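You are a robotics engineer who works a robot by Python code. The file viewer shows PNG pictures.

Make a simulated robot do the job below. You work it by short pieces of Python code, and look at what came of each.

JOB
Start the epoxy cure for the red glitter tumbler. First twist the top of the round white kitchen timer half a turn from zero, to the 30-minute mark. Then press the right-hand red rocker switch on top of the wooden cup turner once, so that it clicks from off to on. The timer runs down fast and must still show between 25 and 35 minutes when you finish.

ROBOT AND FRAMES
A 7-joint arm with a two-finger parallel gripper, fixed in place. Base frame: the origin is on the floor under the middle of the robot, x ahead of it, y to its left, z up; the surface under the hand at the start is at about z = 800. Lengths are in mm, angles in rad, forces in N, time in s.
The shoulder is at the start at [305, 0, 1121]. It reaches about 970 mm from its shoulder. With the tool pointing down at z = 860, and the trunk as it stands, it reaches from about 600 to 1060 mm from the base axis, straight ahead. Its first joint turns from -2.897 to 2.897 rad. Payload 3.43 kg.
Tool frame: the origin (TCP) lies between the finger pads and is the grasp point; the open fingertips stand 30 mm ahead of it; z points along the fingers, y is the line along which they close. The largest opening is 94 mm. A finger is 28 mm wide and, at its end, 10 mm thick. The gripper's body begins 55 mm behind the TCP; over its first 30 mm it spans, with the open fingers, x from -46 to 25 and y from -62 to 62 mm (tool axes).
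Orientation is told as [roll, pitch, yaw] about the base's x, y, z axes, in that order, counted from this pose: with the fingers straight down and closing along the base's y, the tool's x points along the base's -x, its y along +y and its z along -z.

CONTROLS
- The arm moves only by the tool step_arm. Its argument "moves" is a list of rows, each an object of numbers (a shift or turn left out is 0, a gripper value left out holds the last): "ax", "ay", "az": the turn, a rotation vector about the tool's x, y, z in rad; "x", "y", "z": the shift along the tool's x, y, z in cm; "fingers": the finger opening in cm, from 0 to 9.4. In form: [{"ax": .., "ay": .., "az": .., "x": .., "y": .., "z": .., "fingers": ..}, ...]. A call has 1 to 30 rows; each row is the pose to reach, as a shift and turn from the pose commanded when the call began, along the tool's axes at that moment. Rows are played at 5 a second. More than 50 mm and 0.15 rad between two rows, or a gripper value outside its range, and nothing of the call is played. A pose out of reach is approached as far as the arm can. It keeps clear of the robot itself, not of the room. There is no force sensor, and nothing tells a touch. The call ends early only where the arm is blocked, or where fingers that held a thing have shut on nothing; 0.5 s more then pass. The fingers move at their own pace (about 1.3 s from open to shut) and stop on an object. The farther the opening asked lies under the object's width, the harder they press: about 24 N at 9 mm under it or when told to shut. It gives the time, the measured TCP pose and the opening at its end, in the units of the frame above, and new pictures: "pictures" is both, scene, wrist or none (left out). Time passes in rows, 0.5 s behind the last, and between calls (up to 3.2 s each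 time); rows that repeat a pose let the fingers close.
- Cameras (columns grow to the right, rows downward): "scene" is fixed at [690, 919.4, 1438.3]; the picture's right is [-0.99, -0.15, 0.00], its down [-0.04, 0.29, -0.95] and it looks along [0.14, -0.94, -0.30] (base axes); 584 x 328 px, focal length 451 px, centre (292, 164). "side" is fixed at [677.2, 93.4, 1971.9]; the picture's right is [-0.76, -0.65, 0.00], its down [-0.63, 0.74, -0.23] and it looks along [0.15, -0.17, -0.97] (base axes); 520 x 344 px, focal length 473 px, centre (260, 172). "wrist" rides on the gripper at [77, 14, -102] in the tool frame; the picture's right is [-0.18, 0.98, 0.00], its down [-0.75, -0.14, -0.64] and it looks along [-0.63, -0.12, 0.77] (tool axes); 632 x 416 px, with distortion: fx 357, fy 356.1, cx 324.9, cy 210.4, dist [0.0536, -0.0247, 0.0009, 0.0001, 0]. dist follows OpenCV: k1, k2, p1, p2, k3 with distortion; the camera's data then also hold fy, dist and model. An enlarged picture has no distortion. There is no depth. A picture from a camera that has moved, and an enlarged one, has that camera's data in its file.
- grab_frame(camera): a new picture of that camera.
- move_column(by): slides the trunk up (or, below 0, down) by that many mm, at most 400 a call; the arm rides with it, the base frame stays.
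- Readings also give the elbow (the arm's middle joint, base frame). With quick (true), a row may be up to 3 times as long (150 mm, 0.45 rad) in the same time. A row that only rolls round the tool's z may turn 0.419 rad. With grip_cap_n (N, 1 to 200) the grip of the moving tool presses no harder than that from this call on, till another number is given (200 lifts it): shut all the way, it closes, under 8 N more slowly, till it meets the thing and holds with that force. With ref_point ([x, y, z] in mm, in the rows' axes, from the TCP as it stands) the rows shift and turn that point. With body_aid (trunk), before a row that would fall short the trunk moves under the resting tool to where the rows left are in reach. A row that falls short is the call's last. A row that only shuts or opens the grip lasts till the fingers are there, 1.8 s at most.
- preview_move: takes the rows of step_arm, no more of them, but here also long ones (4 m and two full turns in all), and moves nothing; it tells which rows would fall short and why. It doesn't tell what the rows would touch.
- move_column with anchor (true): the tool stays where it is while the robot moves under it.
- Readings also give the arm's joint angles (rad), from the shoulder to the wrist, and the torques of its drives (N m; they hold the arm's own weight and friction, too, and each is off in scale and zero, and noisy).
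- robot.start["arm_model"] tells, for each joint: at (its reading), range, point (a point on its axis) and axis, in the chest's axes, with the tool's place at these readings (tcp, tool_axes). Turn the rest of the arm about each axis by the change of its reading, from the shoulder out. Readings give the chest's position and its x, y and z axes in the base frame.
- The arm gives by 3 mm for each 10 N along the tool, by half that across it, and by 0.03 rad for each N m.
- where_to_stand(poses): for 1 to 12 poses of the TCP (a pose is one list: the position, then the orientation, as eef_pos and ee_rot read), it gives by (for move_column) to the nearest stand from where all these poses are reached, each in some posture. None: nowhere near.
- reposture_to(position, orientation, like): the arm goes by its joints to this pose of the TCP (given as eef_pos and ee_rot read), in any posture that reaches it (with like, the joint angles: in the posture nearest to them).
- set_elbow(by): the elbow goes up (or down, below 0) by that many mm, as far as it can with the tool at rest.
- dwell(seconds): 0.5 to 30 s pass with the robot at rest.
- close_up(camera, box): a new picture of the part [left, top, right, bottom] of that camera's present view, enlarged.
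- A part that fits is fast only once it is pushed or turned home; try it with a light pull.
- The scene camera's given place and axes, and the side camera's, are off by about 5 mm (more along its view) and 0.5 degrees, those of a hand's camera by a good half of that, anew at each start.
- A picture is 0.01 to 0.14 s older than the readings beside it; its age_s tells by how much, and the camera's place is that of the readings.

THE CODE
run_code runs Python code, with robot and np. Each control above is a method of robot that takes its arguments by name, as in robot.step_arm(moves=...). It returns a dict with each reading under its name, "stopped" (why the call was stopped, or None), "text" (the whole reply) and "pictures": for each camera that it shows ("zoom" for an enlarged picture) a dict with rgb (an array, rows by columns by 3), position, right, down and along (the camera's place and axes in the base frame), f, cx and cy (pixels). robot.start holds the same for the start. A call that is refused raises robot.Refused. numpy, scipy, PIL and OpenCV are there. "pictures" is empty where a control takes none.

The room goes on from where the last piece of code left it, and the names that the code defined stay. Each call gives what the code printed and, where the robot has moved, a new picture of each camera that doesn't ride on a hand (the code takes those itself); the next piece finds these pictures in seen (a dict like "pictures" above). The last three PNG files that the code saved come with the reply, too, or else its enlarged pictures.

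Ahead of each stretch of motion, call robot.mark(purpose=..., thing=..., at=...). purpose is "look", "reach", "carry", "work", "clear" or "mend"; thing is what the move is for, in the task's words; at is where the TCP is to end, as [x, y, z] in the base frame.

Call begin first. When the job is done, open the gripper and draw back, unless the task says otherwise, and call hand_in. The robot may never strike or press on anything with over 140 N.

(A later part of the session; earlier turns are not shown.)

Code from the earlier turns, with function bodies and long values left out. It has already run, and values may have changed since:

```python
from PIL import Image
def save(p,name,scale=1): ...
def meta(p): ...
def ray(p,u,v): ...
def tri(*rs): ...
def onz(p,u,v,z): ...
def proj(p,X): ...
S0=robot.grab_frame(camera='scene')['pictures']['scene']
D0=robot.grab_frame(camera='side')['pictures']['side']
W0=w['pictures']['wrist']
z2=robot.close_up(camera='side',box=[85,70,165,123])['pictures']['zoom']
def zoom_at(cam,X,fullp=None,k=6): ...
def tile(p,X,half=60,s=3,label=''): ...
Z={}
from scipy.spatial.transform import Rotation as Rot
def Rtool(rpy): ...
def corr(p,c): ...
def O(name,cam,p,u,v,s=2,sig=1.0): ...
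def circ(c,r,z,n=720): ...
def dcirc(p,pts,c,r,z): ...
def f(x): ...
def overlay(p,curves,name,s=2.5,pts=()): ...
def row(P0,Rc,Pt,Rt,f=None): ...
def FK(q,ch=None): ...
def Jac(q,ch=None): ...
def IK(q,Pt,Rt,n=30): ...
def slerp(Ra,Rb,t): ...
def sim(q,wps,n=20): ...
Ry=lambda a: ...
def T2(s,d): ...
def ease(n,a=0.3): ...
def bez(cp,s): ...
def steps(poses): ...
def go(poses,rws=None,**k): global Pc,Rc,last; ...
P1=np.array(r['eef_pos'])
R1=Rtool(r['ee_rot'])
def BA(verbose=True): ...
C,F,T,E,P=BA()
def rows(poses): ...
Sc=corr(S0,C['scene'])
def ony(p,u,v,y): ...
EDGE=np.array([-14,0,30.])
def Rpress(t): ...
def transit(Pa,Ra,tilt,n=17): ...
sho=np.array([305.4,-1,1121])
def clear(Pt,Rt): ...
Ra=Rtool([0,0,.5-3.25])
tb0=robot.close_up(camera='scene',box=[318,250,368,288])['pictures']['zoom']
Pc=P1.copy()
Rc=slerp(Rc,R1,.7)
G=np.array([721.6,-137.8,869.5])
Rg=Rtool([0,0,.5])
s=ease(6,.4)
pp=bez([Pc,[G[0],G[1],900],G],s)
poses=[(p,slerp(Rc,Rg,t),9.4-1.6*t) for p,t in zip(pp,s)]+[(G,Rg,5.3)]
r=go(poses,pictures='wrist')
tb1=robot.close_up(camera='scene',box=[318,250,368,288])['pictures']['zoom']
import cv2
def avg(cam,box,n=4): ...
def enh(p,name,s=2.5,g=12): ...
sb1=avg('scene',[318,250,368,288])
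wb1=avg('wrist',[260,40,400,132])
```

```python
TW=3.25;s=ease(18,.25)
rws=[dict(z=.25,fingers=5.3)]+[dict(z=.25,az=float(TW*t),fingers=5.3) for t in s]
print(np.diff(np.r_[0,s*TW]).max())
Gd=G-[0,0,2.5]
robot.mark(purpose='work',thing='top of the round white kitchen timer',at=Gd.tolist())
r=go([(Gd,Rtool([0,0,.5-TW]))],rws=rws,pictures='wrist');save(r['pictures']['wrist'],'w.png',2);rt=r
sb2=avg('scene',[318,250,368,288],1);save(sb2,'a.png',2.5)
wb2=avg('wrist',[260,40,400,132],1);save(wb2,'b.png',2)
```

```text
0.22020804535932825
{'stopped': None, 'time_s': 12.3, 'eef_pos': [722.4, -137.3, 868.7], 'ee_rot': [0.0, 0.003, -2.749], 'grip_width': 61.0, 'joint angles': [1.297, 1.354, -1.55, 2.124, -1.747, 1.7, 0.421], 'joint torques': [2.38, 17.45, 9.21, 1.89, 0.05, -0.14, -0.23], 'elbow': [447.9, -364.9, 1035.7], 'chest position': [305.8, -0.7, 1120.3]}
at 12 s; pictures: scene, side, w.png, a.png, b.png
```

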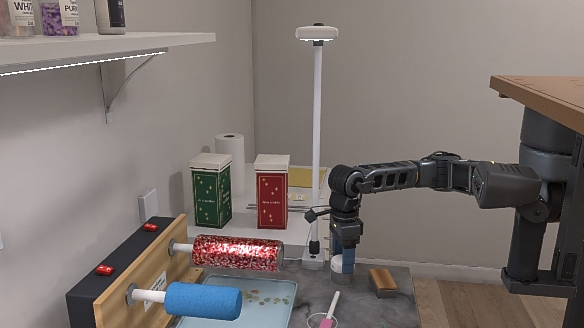

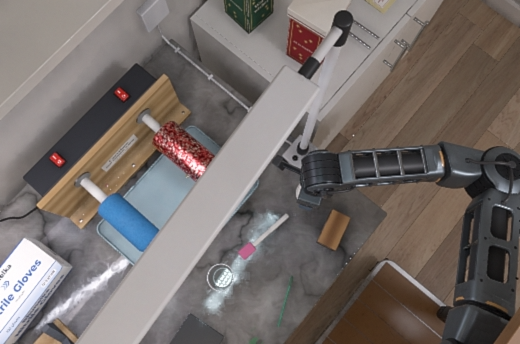

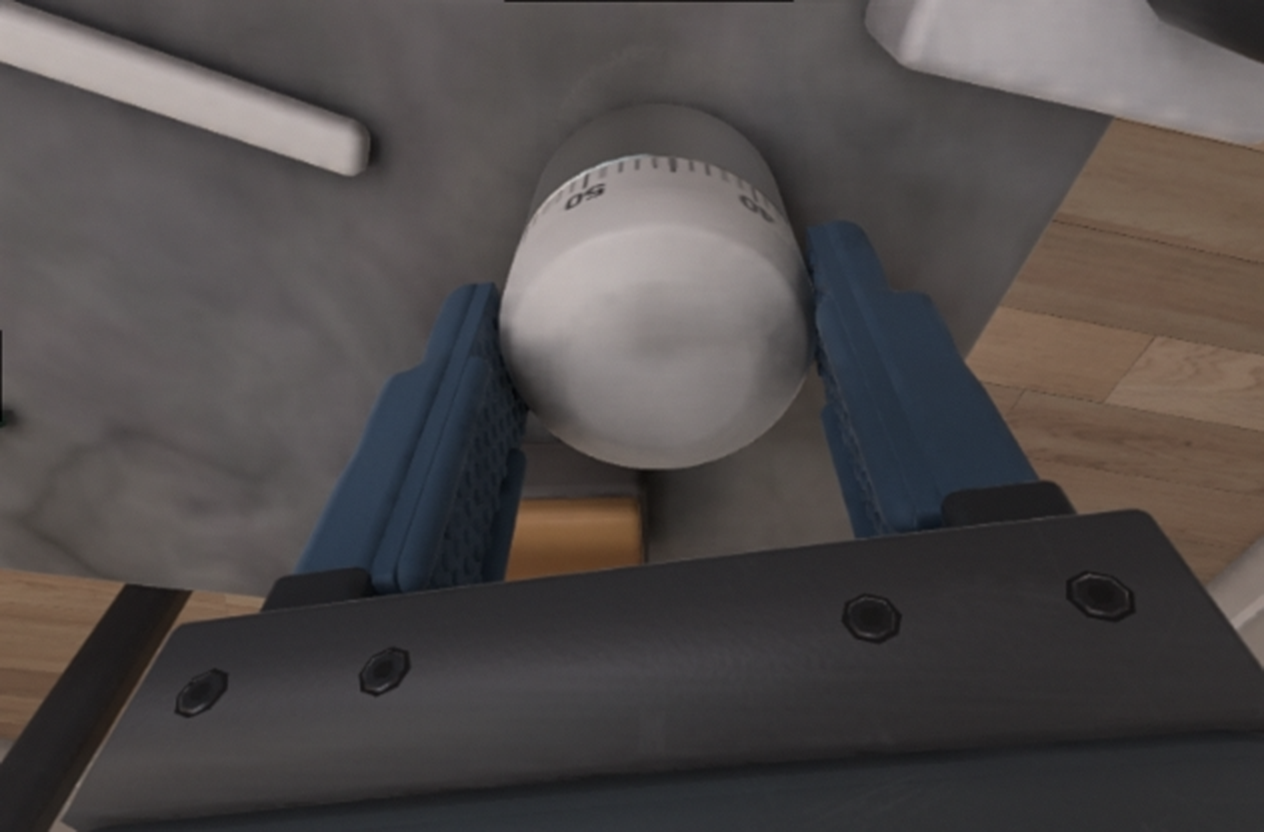

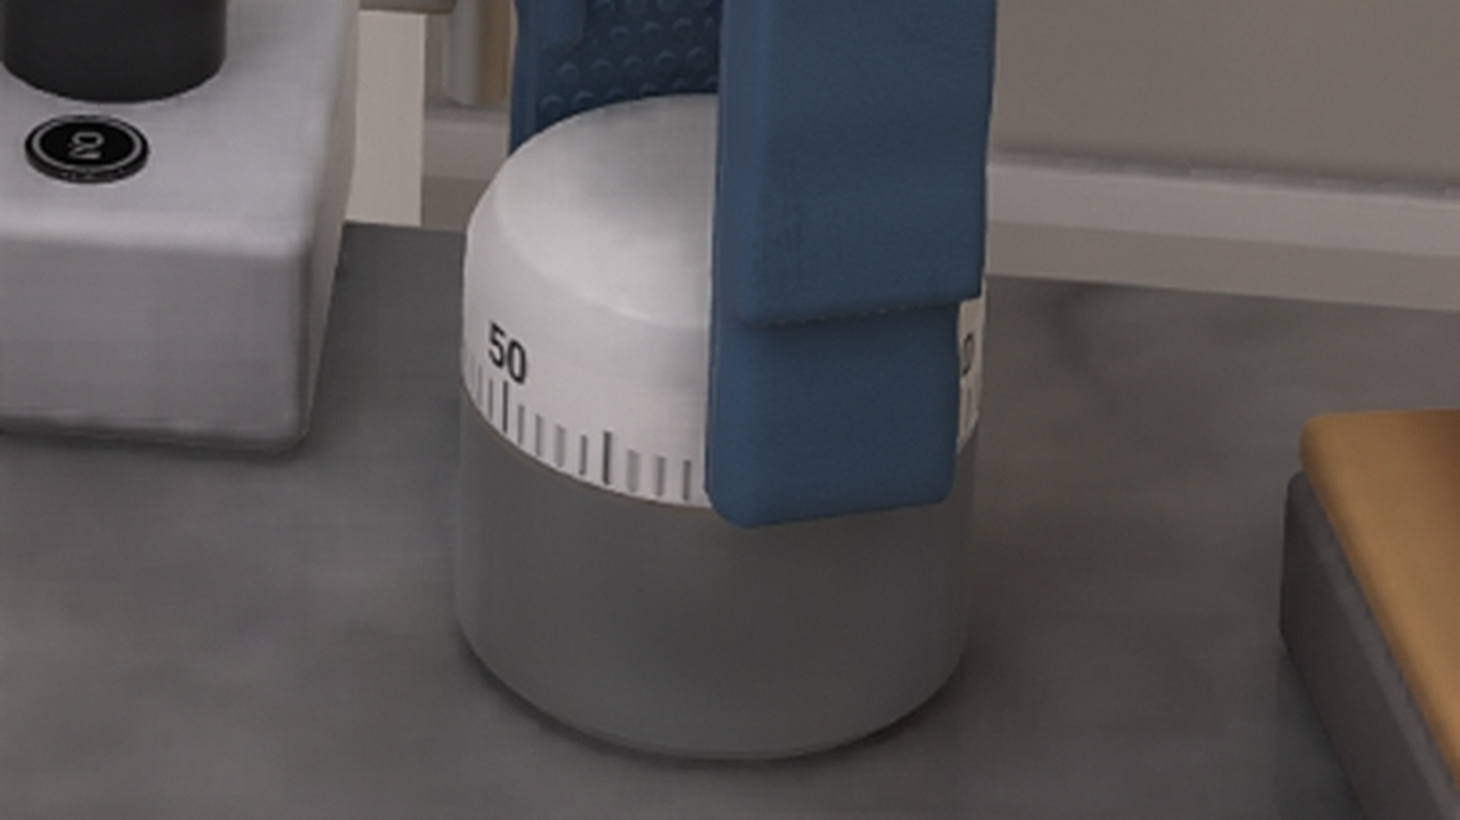

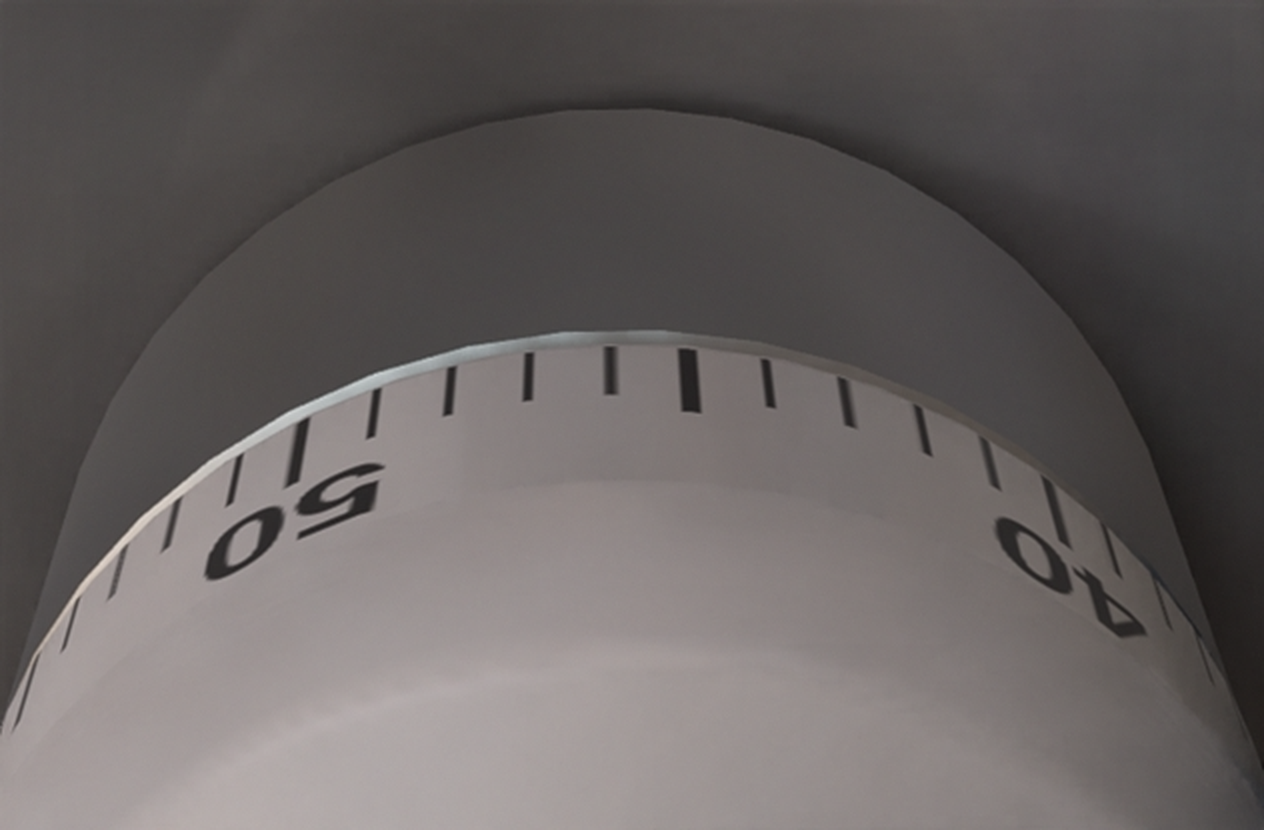

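```python
ca=np.array([-.63,-.12,.77]);cr=np.array([-.18,.98,0]);cd=np.array([-.75,-.14,-.64]);c0=np.array([77,14,-102.])
def cambox(hw=20): return np.array([c0+a*ca+b*cr+c*cd for a in (0,-29) for b in (-hw,0,hw) for c in (-14,14)])
Pm=np.array(r['eef_pos']);Rm=Rtool(r['ee_rot'])
zc=robot.close_up(camera='side',box=[255,130,345,190])['pictures']['zoom']
overlay(corr(zc,C['side']),[circ([805,-220],9.5,985)],'a.png',2.5,pts=Pm+cambox()@Rm.T)
wb3=avg('wrist',[260,40,400,132],1);save(wb3,'b.png',2)
def sm(x): x=np.clip(x,0,1);return x*x*(3-2*x)
def Rty(t,y): return Ry(-np.radians(t))@Rtool([0,0,y])
y0=.5-TW;yL=y0-1.2;PL=np.array([714,-142,925.])
s=ease(11,.2);lift=[]
for t in s:
    zf=1-(1-t)**2;xf=sm((t-.2)/.55)
    lift.append((np.r_[Gd[0]+(PL[0]-Gd[0])*xf,Gd[1]+(PL[1]-Gd[1])*sm((t-.5)/.5),Gd[2]+(PL[2]-Gd[2])*zf],Rty(21*np.clip((t-.1)/.8,0,1),y0+(yL-y0)*t),8.4))
print(steps(lift))
tips=np.array([[a,b*c,30] for a in (-14,0,14) for b in (-1,1) for c in (42,52)])
for p,R,_ in lift:
    B=p+cambox()@R.T;Tp=p+tips@R.T
    print(p.round(),'cam clr',(np.linalg.norm(B[:,:2]-[805,-220],axis=1).min()-9.5).round(),'tip z',Tp[:,2].min().round(),'tip r',np.linalg.norm(Tp[:,:2]-[722.6,-137.5],axis=1).min().round())
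p,R,_=lift[-1];wc=dict(W0);wc.update(position=p+R@c0,right=R@cr,down=R@cd,along=R@ca)
for az in (-76,-90,-110,-130):
    n=np.array([np.cos(np.radians(az)),np.sin(np.radians(az)),0]);X=np.array([722.6,-137.5,828])+32*n;print(az,proj(wc,X).round(),((wc['position']-X)@n).round())
Rp=Rty(42,-1.5*np.pi);print(Rp.round(2))
EDGE=np.array([0,9.3*-np.sign(Rp[2,1]),29.5])
def transit2(Pa,Ra,n=16):
    Pe=np.array([1172,-11.4,1010])-Rp@EDGE
    s=ease(n,.25);pp=bez([Pa,Pa+[10,90,110],[810,20,1075],[1000,0,1075],Pe],s)
    return [(p,slerp(Ra,Rp,sm((t-.1)/.8)),8.4*(1-sm((t-.03)/.6))) for p,t in zip(pp,s)]
tr=transit2(*lift[-1][:2])
for p,R,f in tr:
    B=p+cambox()@R.T;Tp=p+np.array([[a,b*(f*5+10),30] for a in (-14,14) for b in (-1,1)])@R.T
    print(p.round(),round(f,1),'cam',(np.linalg.norm(B[:,:2]-[805,-220],axis=1).min()-9.5).round(),'tipz',Tp[:,2].min().round(),clear(p,R))
print(steps(lift+tr))
print(robot.preview_move(moves=rows(lift+tr+[(np.array(x)-Rp@EDGE,Rp,0) for x in ([1188,-11.4,990],[1188,-11.4,972])]))['text'])
```

```text
(np.float64(10.0285333671188), 0.13585105492819938)
[ 722. -138.  871.] cam clr 66.0 tip z 841.0 tip r 42.0
[ 722. -138.  881.] cam clr 58.0 tip z 851.0 tip r 42.0
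[ 722. -138.  891.] cam clr 47.0 tip z 860.0 tip r 42.0
[ 720. -138.  900.] cam clr 32.0 tip z 868.0 tip r 42.0
[ 718. -138.  907.] cam clr 21.0 tip z 874.0 tip r 42.0
[ 716. -138.  913.] cam clr 22.0 tip z 878.0 tip r 41.0
[ 715. -139.  918.] cam clr 30.0 tip z 881.0 tip r 40.0
[ 714. -140.  922.] cam clr 34.0 tip z 882.0 tip r 39.0
[ 714. -141.  924.] cam clr 41.0 tip z 881.0 tip r 39.0
[ 714. -142.  925.] cam clr 49.0 tip z 880.0 tip r 39.0
[ 714. -142.  925.] cam clr 52.0 tip z 880.0 tip r 39.0
-76 [382.  71.] 35.0
-90 [394.  78.] 38.0
-110 [407.  94.] 35.0
-130 [413. 113.] 25.0
[[ 0.   -0.74  0.67]
 [-1.   -0.    0.  ]
 [ 0.   -0.67 -0.74]]
[ 715. -137.  931.] 8.4 cam 52.0 tipz 886.0 (array([ 641., -137., 1123.]), array([ 392., -396., 1122.]), 362, np.float64(183.0))
[ 718. -122.  949.] 8.3 cam 52.0 tipz 904.0 (array([ 644., -122., 1140.]), array([ 408., -392., 1133.]), 360, np.float64(187.0))
[727. -99. 974.] 7.9 cam 55.0 tipz 930.0 (array([ 653.,  -99., 1166.]), array([ 434., -383., 1149.]), 364, np.float64(193.0))
[ 744.  -73. 1001.] 6.8 cam 65.0 tipz 957.0 (array([ 668.,  -74., 1191.]), array([ 466., -369., 1165.]), 376, np.float64(195.0))
[ 771.  -49. 1024.] 5.4 cam 72.0 tipz 981.0 (array([ 689.,  -52., 1212.]), array([ 497., -353., 1176.]), 398, np.float64(187.0))
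[ 805.  -30. 1040.] 3.8 cam 75.0 tipz 999.0 (array([ 716.,  -35., 1225.]), array([ 523., -335., 1183.]), 425, np.float64(174.0))
[ 843.  -17. 1052.] 2.3 cam 81.0 tipz 1013.0 (array([ 746.,  -24., 1232.]), array([ 546., -319., 1186.]), 454, np.float64(158.0))
[ 884.   -9. 1058.] 1.0 cam 91.0 tipz 1023.0 (array([ 777.,  -16., 1233.]), array([ 566., -303., 1185.]), 485, np.float64(142.0))
[ 926.   -4. 1061.] 0.2 cam 105.0 tipz 1029.0 (array([ 810.,  -11., 1230.]), array([ 585., -286., 1183.]), 516, np.float64(127.0))
[ 968.   -2. 1062.] 0.0 cam 123.0 tipz 1031.0 (array([ 844.,   -8., 1225.]), array([ 602., -269., 1179.]), 549, np.float64(114.0))
[1011.   -3. 1060.] 0.0 cam 146.0 tipz 1030.0 (array([ 880.,   -6., 1218.]), array([ 620., -249., 1174.]), 583, np.float64(104.0))
[1053.   -4. 1056.] 0.0 cam 174.0 tipz 1027.0 (array([ 918.,   -5., 1210.]), array([ 637., -226., 1170.]), 619, np.float64(97.0))
[1094.   -7. 1051.] 0.0 cam 204.0 tipz 1022.0 (array([ 957.,   -7., 1203.]), array([ 655., -198., 1165.]), 656, np.float64(97.0))
[1128.   -9. 1045.] 0.0 cam 233.0 tipz 1016.0 (array([ 991.,   -9., 1197.]), array([ 671., -168., 1162.]), 690, np.float64(104.0))
[1151.  -11. 1040.] 0.0 cam 253.0 tipz 1011.0 (array([1014.,  -11., 1192.]), array([ 682., -143., 1159.]), 712, np.float64(115.0))
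[1159.  -11. 1038.] 0.0 cam 260.0 tipz 1009.0 (array([1022.,  -11., 1190.]), array([ 686., -132., 1158.]), 720, np.float64(121.0))
(np.float64(42.284562308331175), 0.13585105492819938)
every row is in reach
at 12 s; pictures: scene, side, a.png, b.png
```

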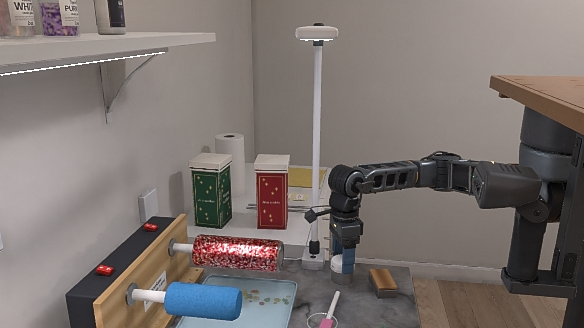

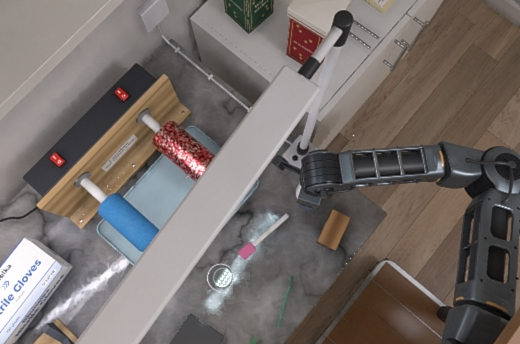

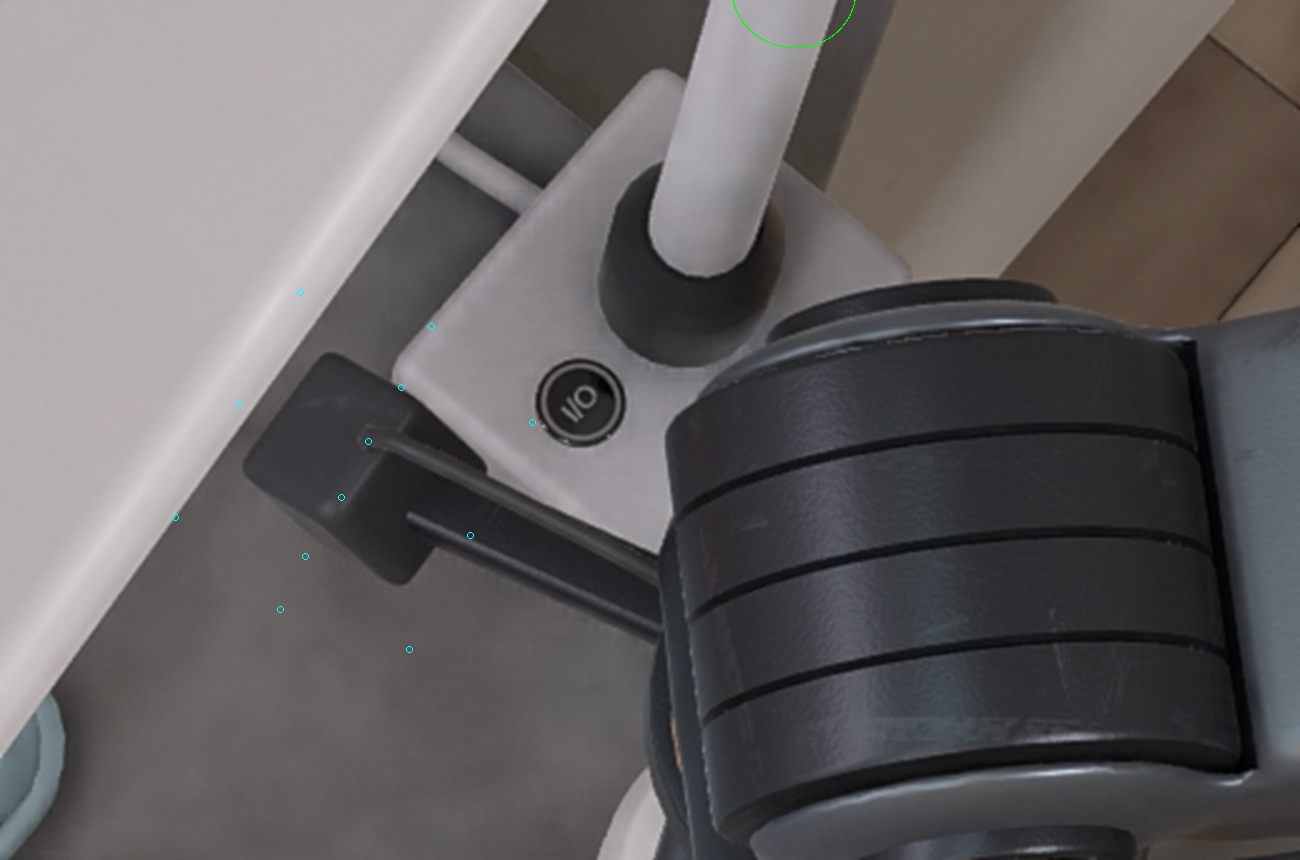

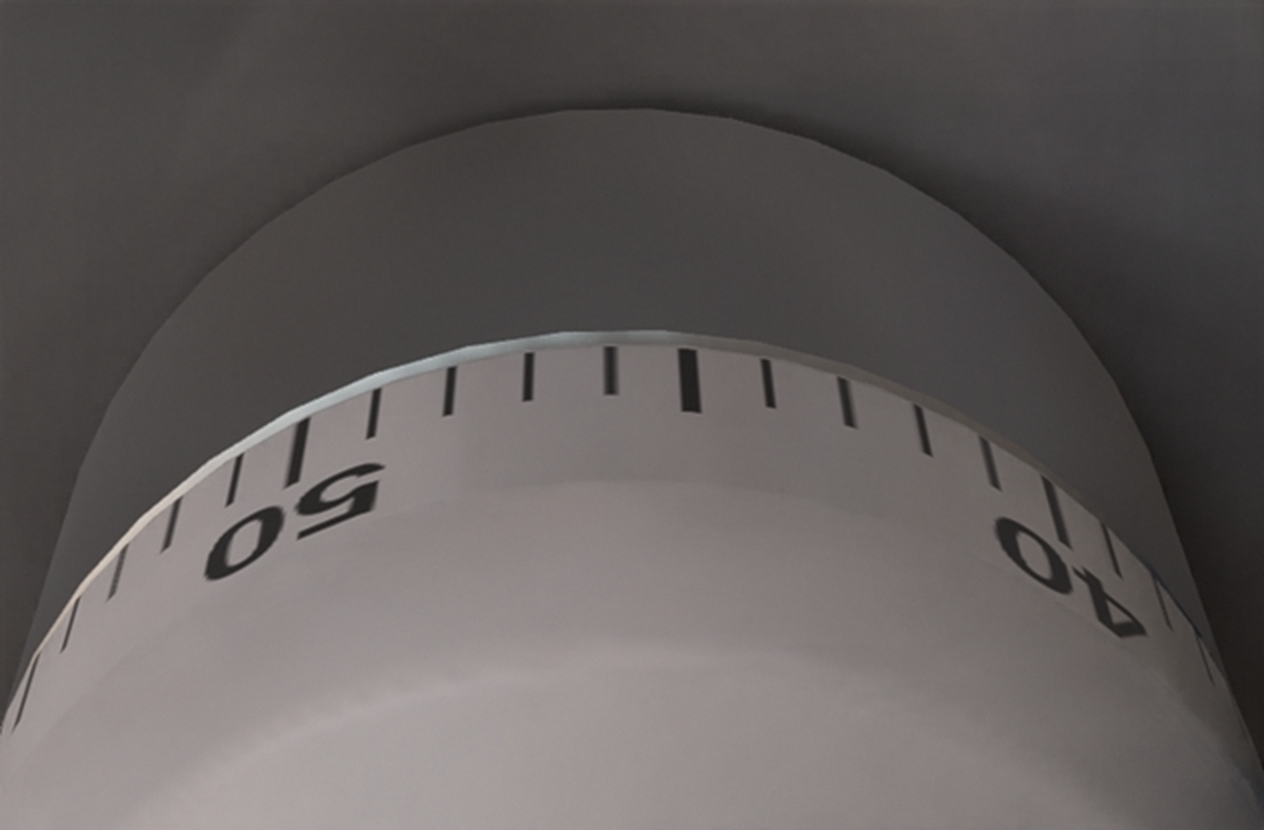

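```python
robot.mark(purpose='clear',thing='round white kitchen timer',at=PL.tolist())
r=go([(Gd,Rc,8.4)]+lift,pictures='wrist');WL=r['pictures']['wrist'];save(WL,'w.png',2);rl=r
wp=avg('wrist',[310,30,460,129],1);save(wp,'b.png',2)
sb3=avg('scene',[318,250,368,288],1);save(sb3,'a.png',2.5)
```

```text
{'stopped': None, 'time_s': 15.7, 'eef_pos': [713.9, -140.5, 924.4], 'ee_rot': [-0.271, 0.25, 2.295], 'grip_width': 84.1, 'joint angles': [1.443, 1.286, -1.421, 2.365, -1.953, 1.637, 1.644], 'joint torques': [2.44, 17.22, 9.95, 1.41, -0.36, -0.36, -0.3], 'elbow': [391.4, -381.0, 1013.5], 'chest position': [305.8, -0.7, 1120.4]}
at 16 s; pictures: scene, side, w.png, b.png, a.png
```

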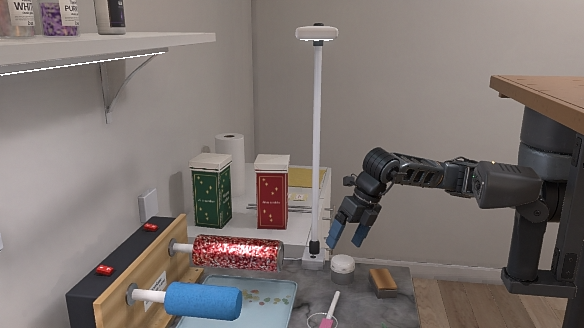

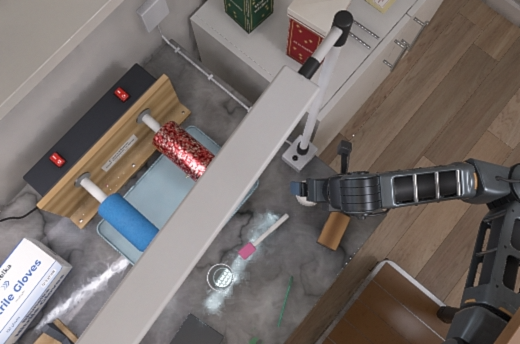

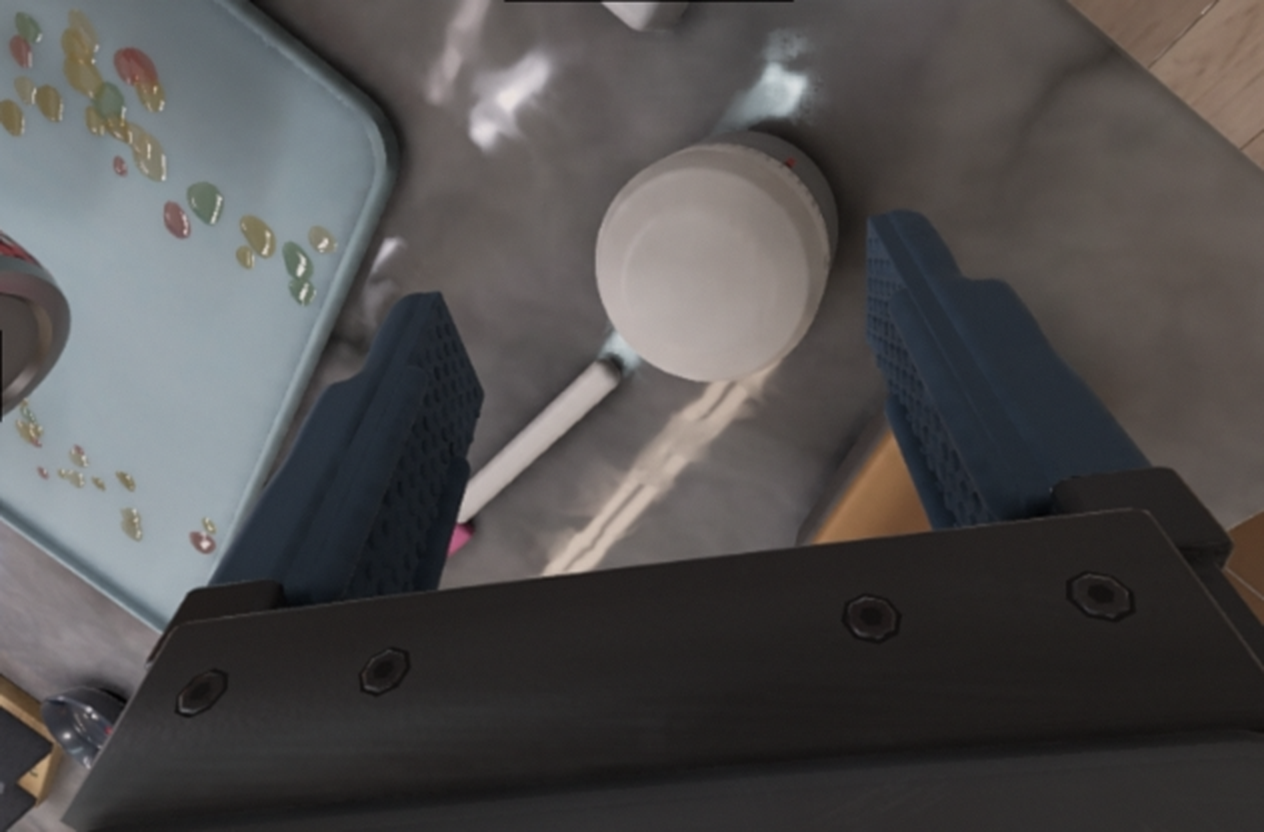

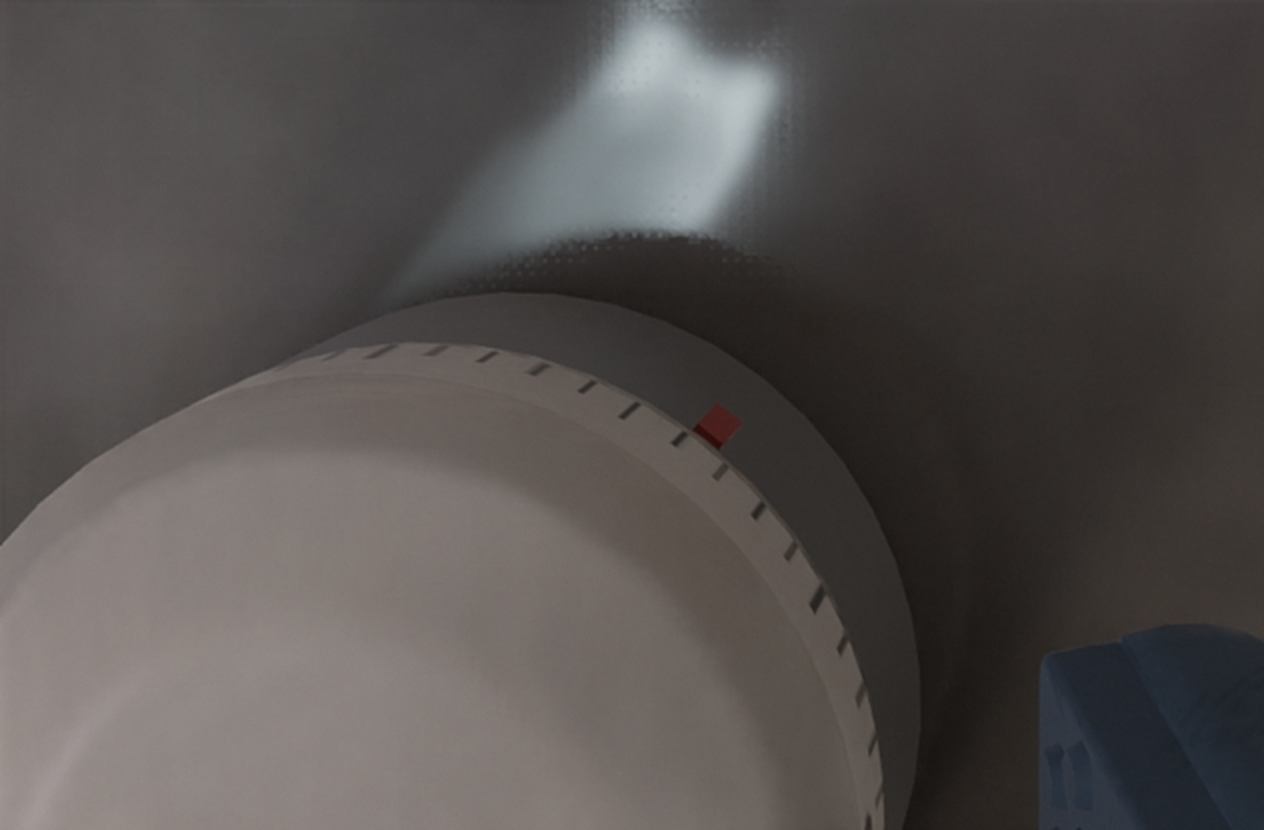

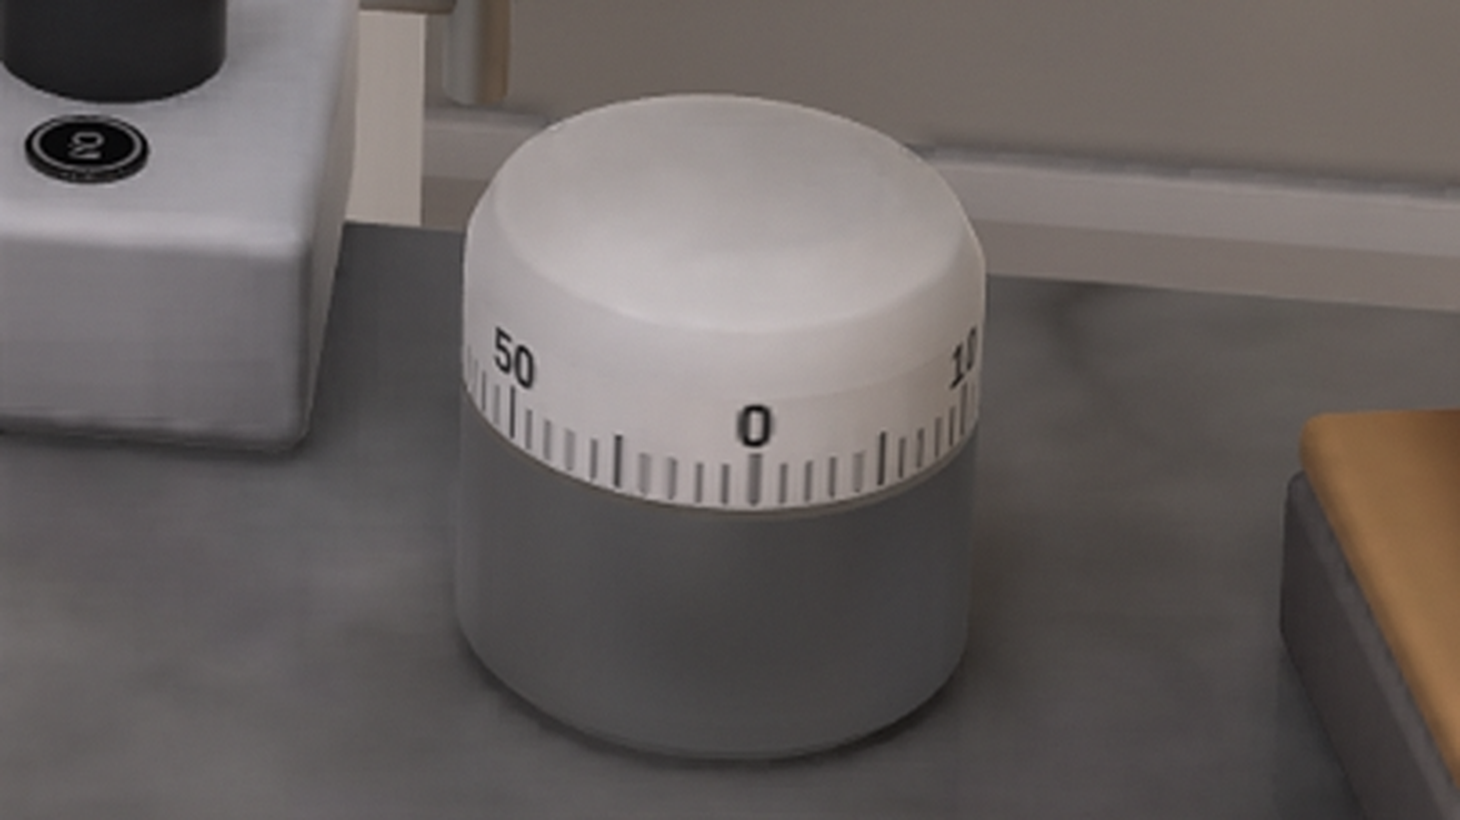

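```python
Pc=Pc+[.3,.9,-.6];print(Rot.from_matrix(Rtool(r['ee_rot'])@Rc.T).as_rotvec().round(4))
tr=transit2(Pc,Rc,15);print(steps(tr))
robot.mark(purpose='reach',thing='right-hand red rocker switch',at=tr[-1][0].tolist())
r=go(tr,pictures='wrist');W2=r['pictures']['wrist'];r2=r
P2=np.array(r['eef_pos']);R2=Rtool(r['ee_rot']);print('cmd',Pc,'edge',P2+R2@EDGE,Rot.from_matrix(R2@Rc.T).as_rotvec().round(4))
Z['w2']=zoom_at('wrist',[1178,-11,992],W2,k=3)
Z['s2']=robot.close_up(camera='scene',box=[110,195,200,245])['pictures']['zoom']
sb4=avg('scene',[318,250,368,288],1);save(sb4,'a.png',2.5)
fp=[P2+R2@np.array([a,b,30]) for a in (-14,14) for b in (-10,10)]
overlay(corr(Z['w2'],C['wrist']),[],'w.png',2,pts=[P[k] for k in ('RI','RO','Rb1','Rb2','Rb3')]+fp)
overlay(corr(Z['s2'],C['scene']),[],'b.png',2.5,pts=[P[k] for k in ('RI','RO')]+fp)
```

```text
[ 0.0002 -0.0001 -0.0039]
(np.float64(45.04804860733003), 0.1277851365044345)
{'stopped': None, 'time_s': 19.8, 'eef_pos': [1158.3, -12.5, 1040.4], 'ee_rot': [-0.731, 0.001, 1.569], 'grip_width': 0.1, 'joint angles': [0.414, 1.538, -1.218, 0.895, -2.147, 1.159, 2.046], 'joint torques': [2.72, 30.31, 8.64, 2.48, -0.43, -0.88, -0.31], 'elbow': [689.7, -127.8, 1115.5], 'chest position': [306.6, -0.6, 1115.5]}
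cmd [1159.17189399  -11.4        1038.14568699] edge [1171.07063924  -12.55111208 1012.22823823] [-0.001   0.002  -0.0018]
at 20 s; pictures: scene, side, a.png, w.png, b.png
```

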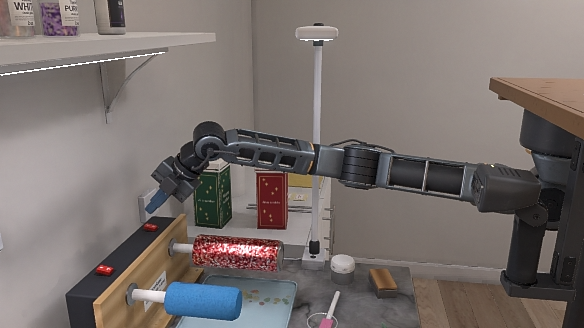

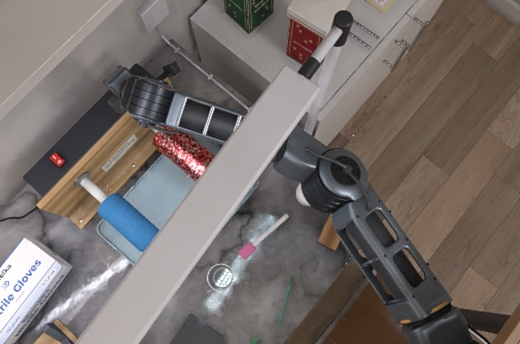

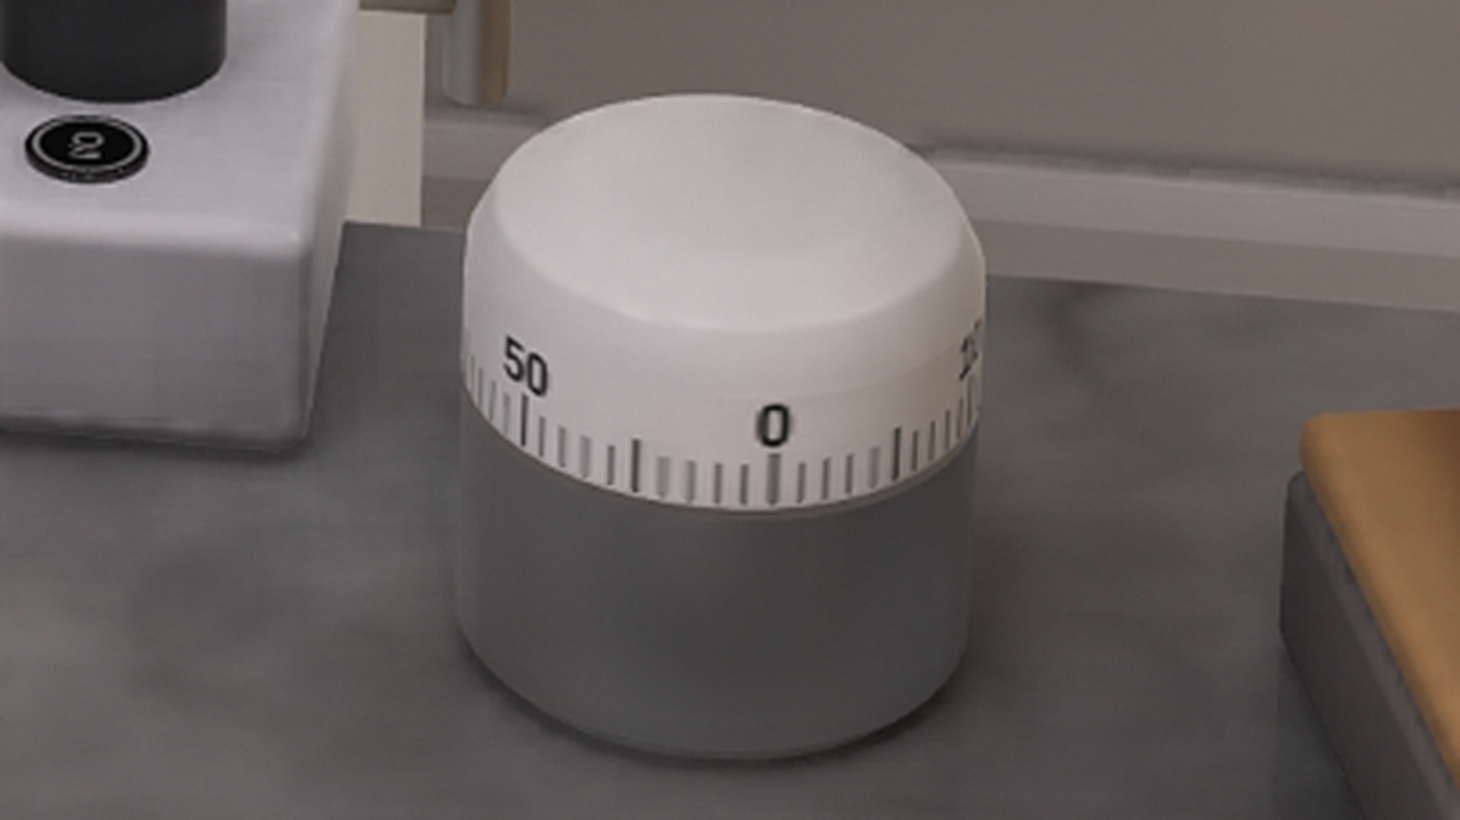

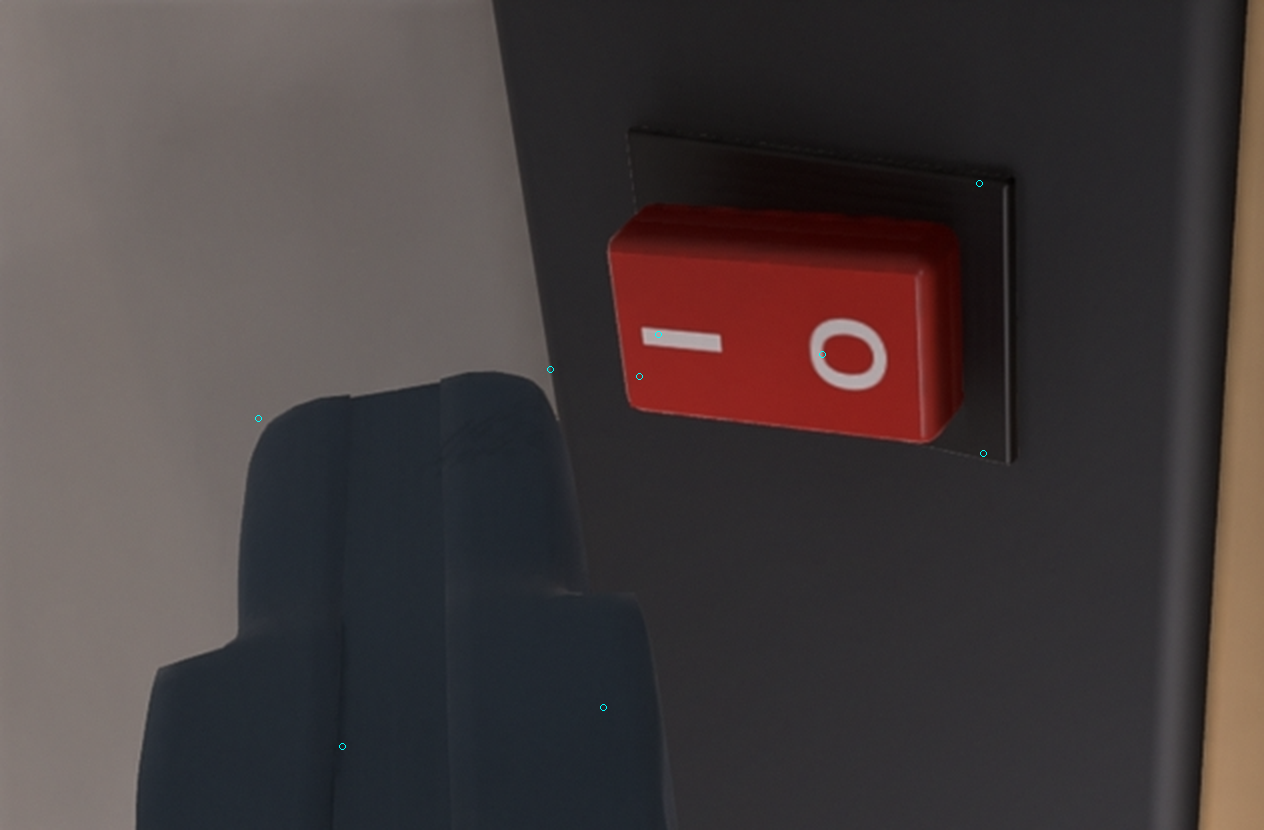

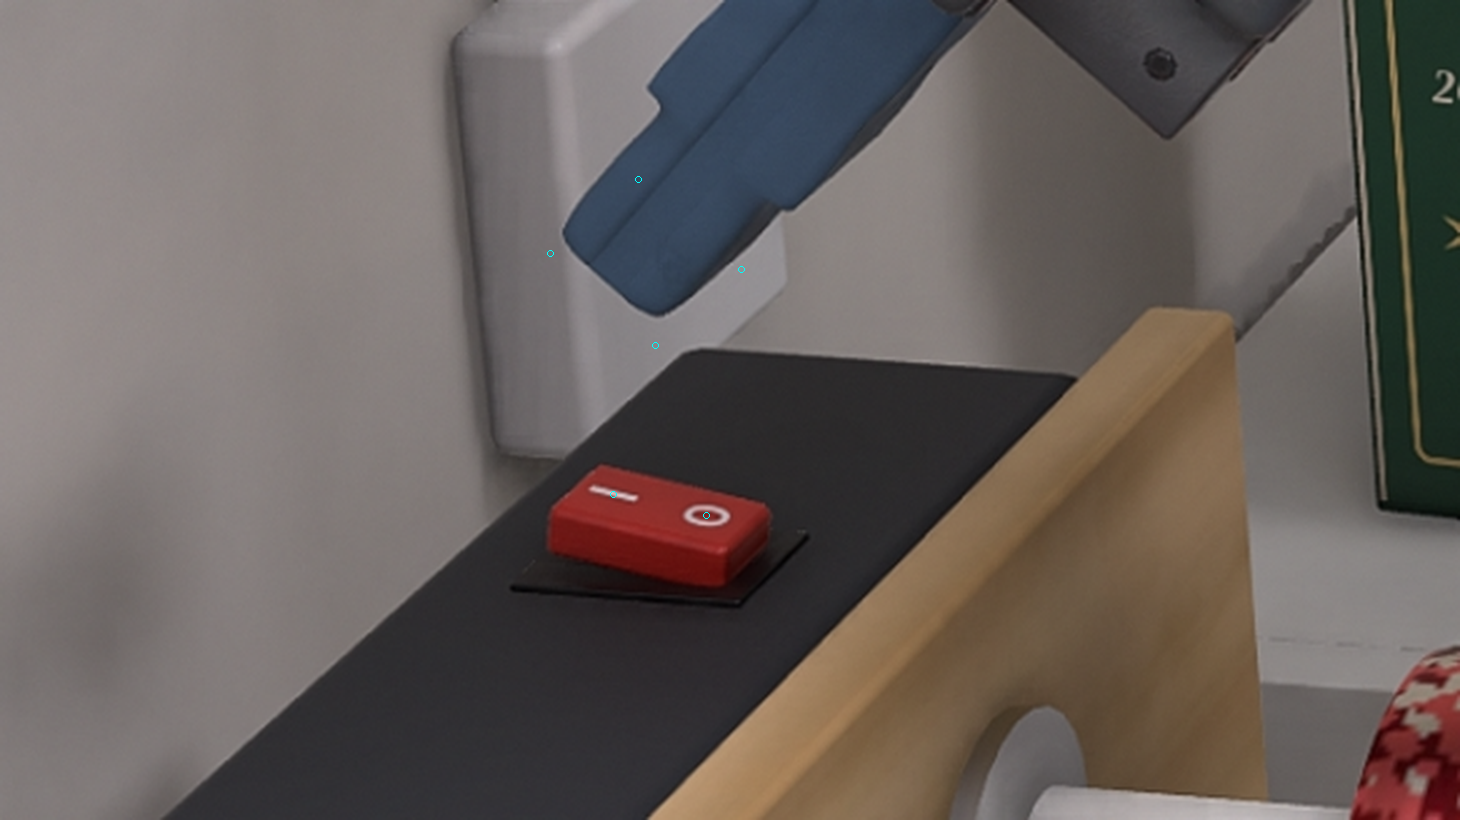

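```python
o,d=ray(corr(Z['w2'],C['wrist']),682/2,339.5/2)
RI=o+d*(978.9-o[2])/d[2];print('I mark',RI,tri((o,d),ray(corr(z2,C['side']),441.5/2,284/2)))
assert abs(RI[0]-1186.5)<2.5 and abs(RI[1]+11.4)<4
Pc=P2.copy();EDGE=np.array([0,8.9,29.1]);off=Rp@EDGE
X,Y=RI[0]+1.8,RI[1]
e0=Pc+off
ed=[e0+[3,.3,-2],e0+[9,.8,-8],[X-2,Y,996],[X,Y,987],[X,Y,981],[X,Y,976.5],[X+.3,Y,973.2]]
press=[(np.array(e)-off,Rp,0) for e in ed]
s=ease(8,.3);pp=bez([press[-1][0],press[-1][0]+[0,0,55],np.array([1115,-3,1078])-off],s)
back=[(p,Rp,f) for p,f in zip(pp,[0,0,1.5,3.5,5.5,7.5,9.4,9.4])]
pv=robot.preview_move(moves=rows(press+back));print(pv['text'],steps(press+back));assert pv['text'].startswith('every')
robot.mark(purpose='work',thing='right-hand red rocker switch',at=press[-1][0].tolist())
rp=go(press,pictures='wrist')
robot.mark(purpose='clear',thing='right-hand red rocker switch',at=back[-1][0].tolist())
if rp['stopped'] is None: r=go(back,pictures='wrist')
Z['s3']=robot.close_up(camera='scene',box=[110,195,200,245])['pictures']['zoom'];save(Z['s3'],'b.png',2.5)
sb5=avg('scene',[318,250,368,288],1);save(sb5,'a.png',2.5)
Image.fromarray(np.hstack([rp['pictures']['wrist']['rgb'][:280,160:480],r['pictures']['wrist']['rgb'][:280,160:480]])).resize((1600,700),Image.LANCZOS).save('w.png')
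```

```text
I mark [1185.99285436  -10.20522683  978.9       ] (array([1185.93475789,  -11.17573196,  980.36063709]), [0.9491382178659348, 0.9491382178661174])
every row is in reach (np.float64(21.118122555800976), 1.1825797173648874e-16)
{'stopped': None, 'time_s': 21.5, 'eef_pos': [1177.7, -11.1, 1003.7], 'ee_rot': [-0.74, 0.001, 1.569], 'grip_width': 0.1, 'joint angles': [0.356, 1.504, -1.229, 0.771, -2.157, 1.07, 1.998], 'joint torques': [2.35, 24.4, 5.5, 2.63, 0.18, 0.44, -0.25], 'elbow': [695.0, -107.1, 1105.9], 'chest position': [306.4, -0.6, 1115.6]}
{'stopped': None, 'time_s': 24.4, 'eef_pos': [1102.1, -3.7, 1104.8], 'ee_rot': [-0.739, 0.006, 1.565], 'grip_width': 93.7, 'joint angles': [0.532, 1.592, -1.197, 1.197, -2.133, 1.326, 2.196], 'joint torques': [2.54, 28.1, 10.25, 1.7, -0.65, -0.71, -0.24], 'elbow': [669.5, -175.6, 1138.2], 'chest position': [306.5, -0.7, 1115.5]}
at 25 s; pictures: scene, side, b.png, a.png, w.png
```

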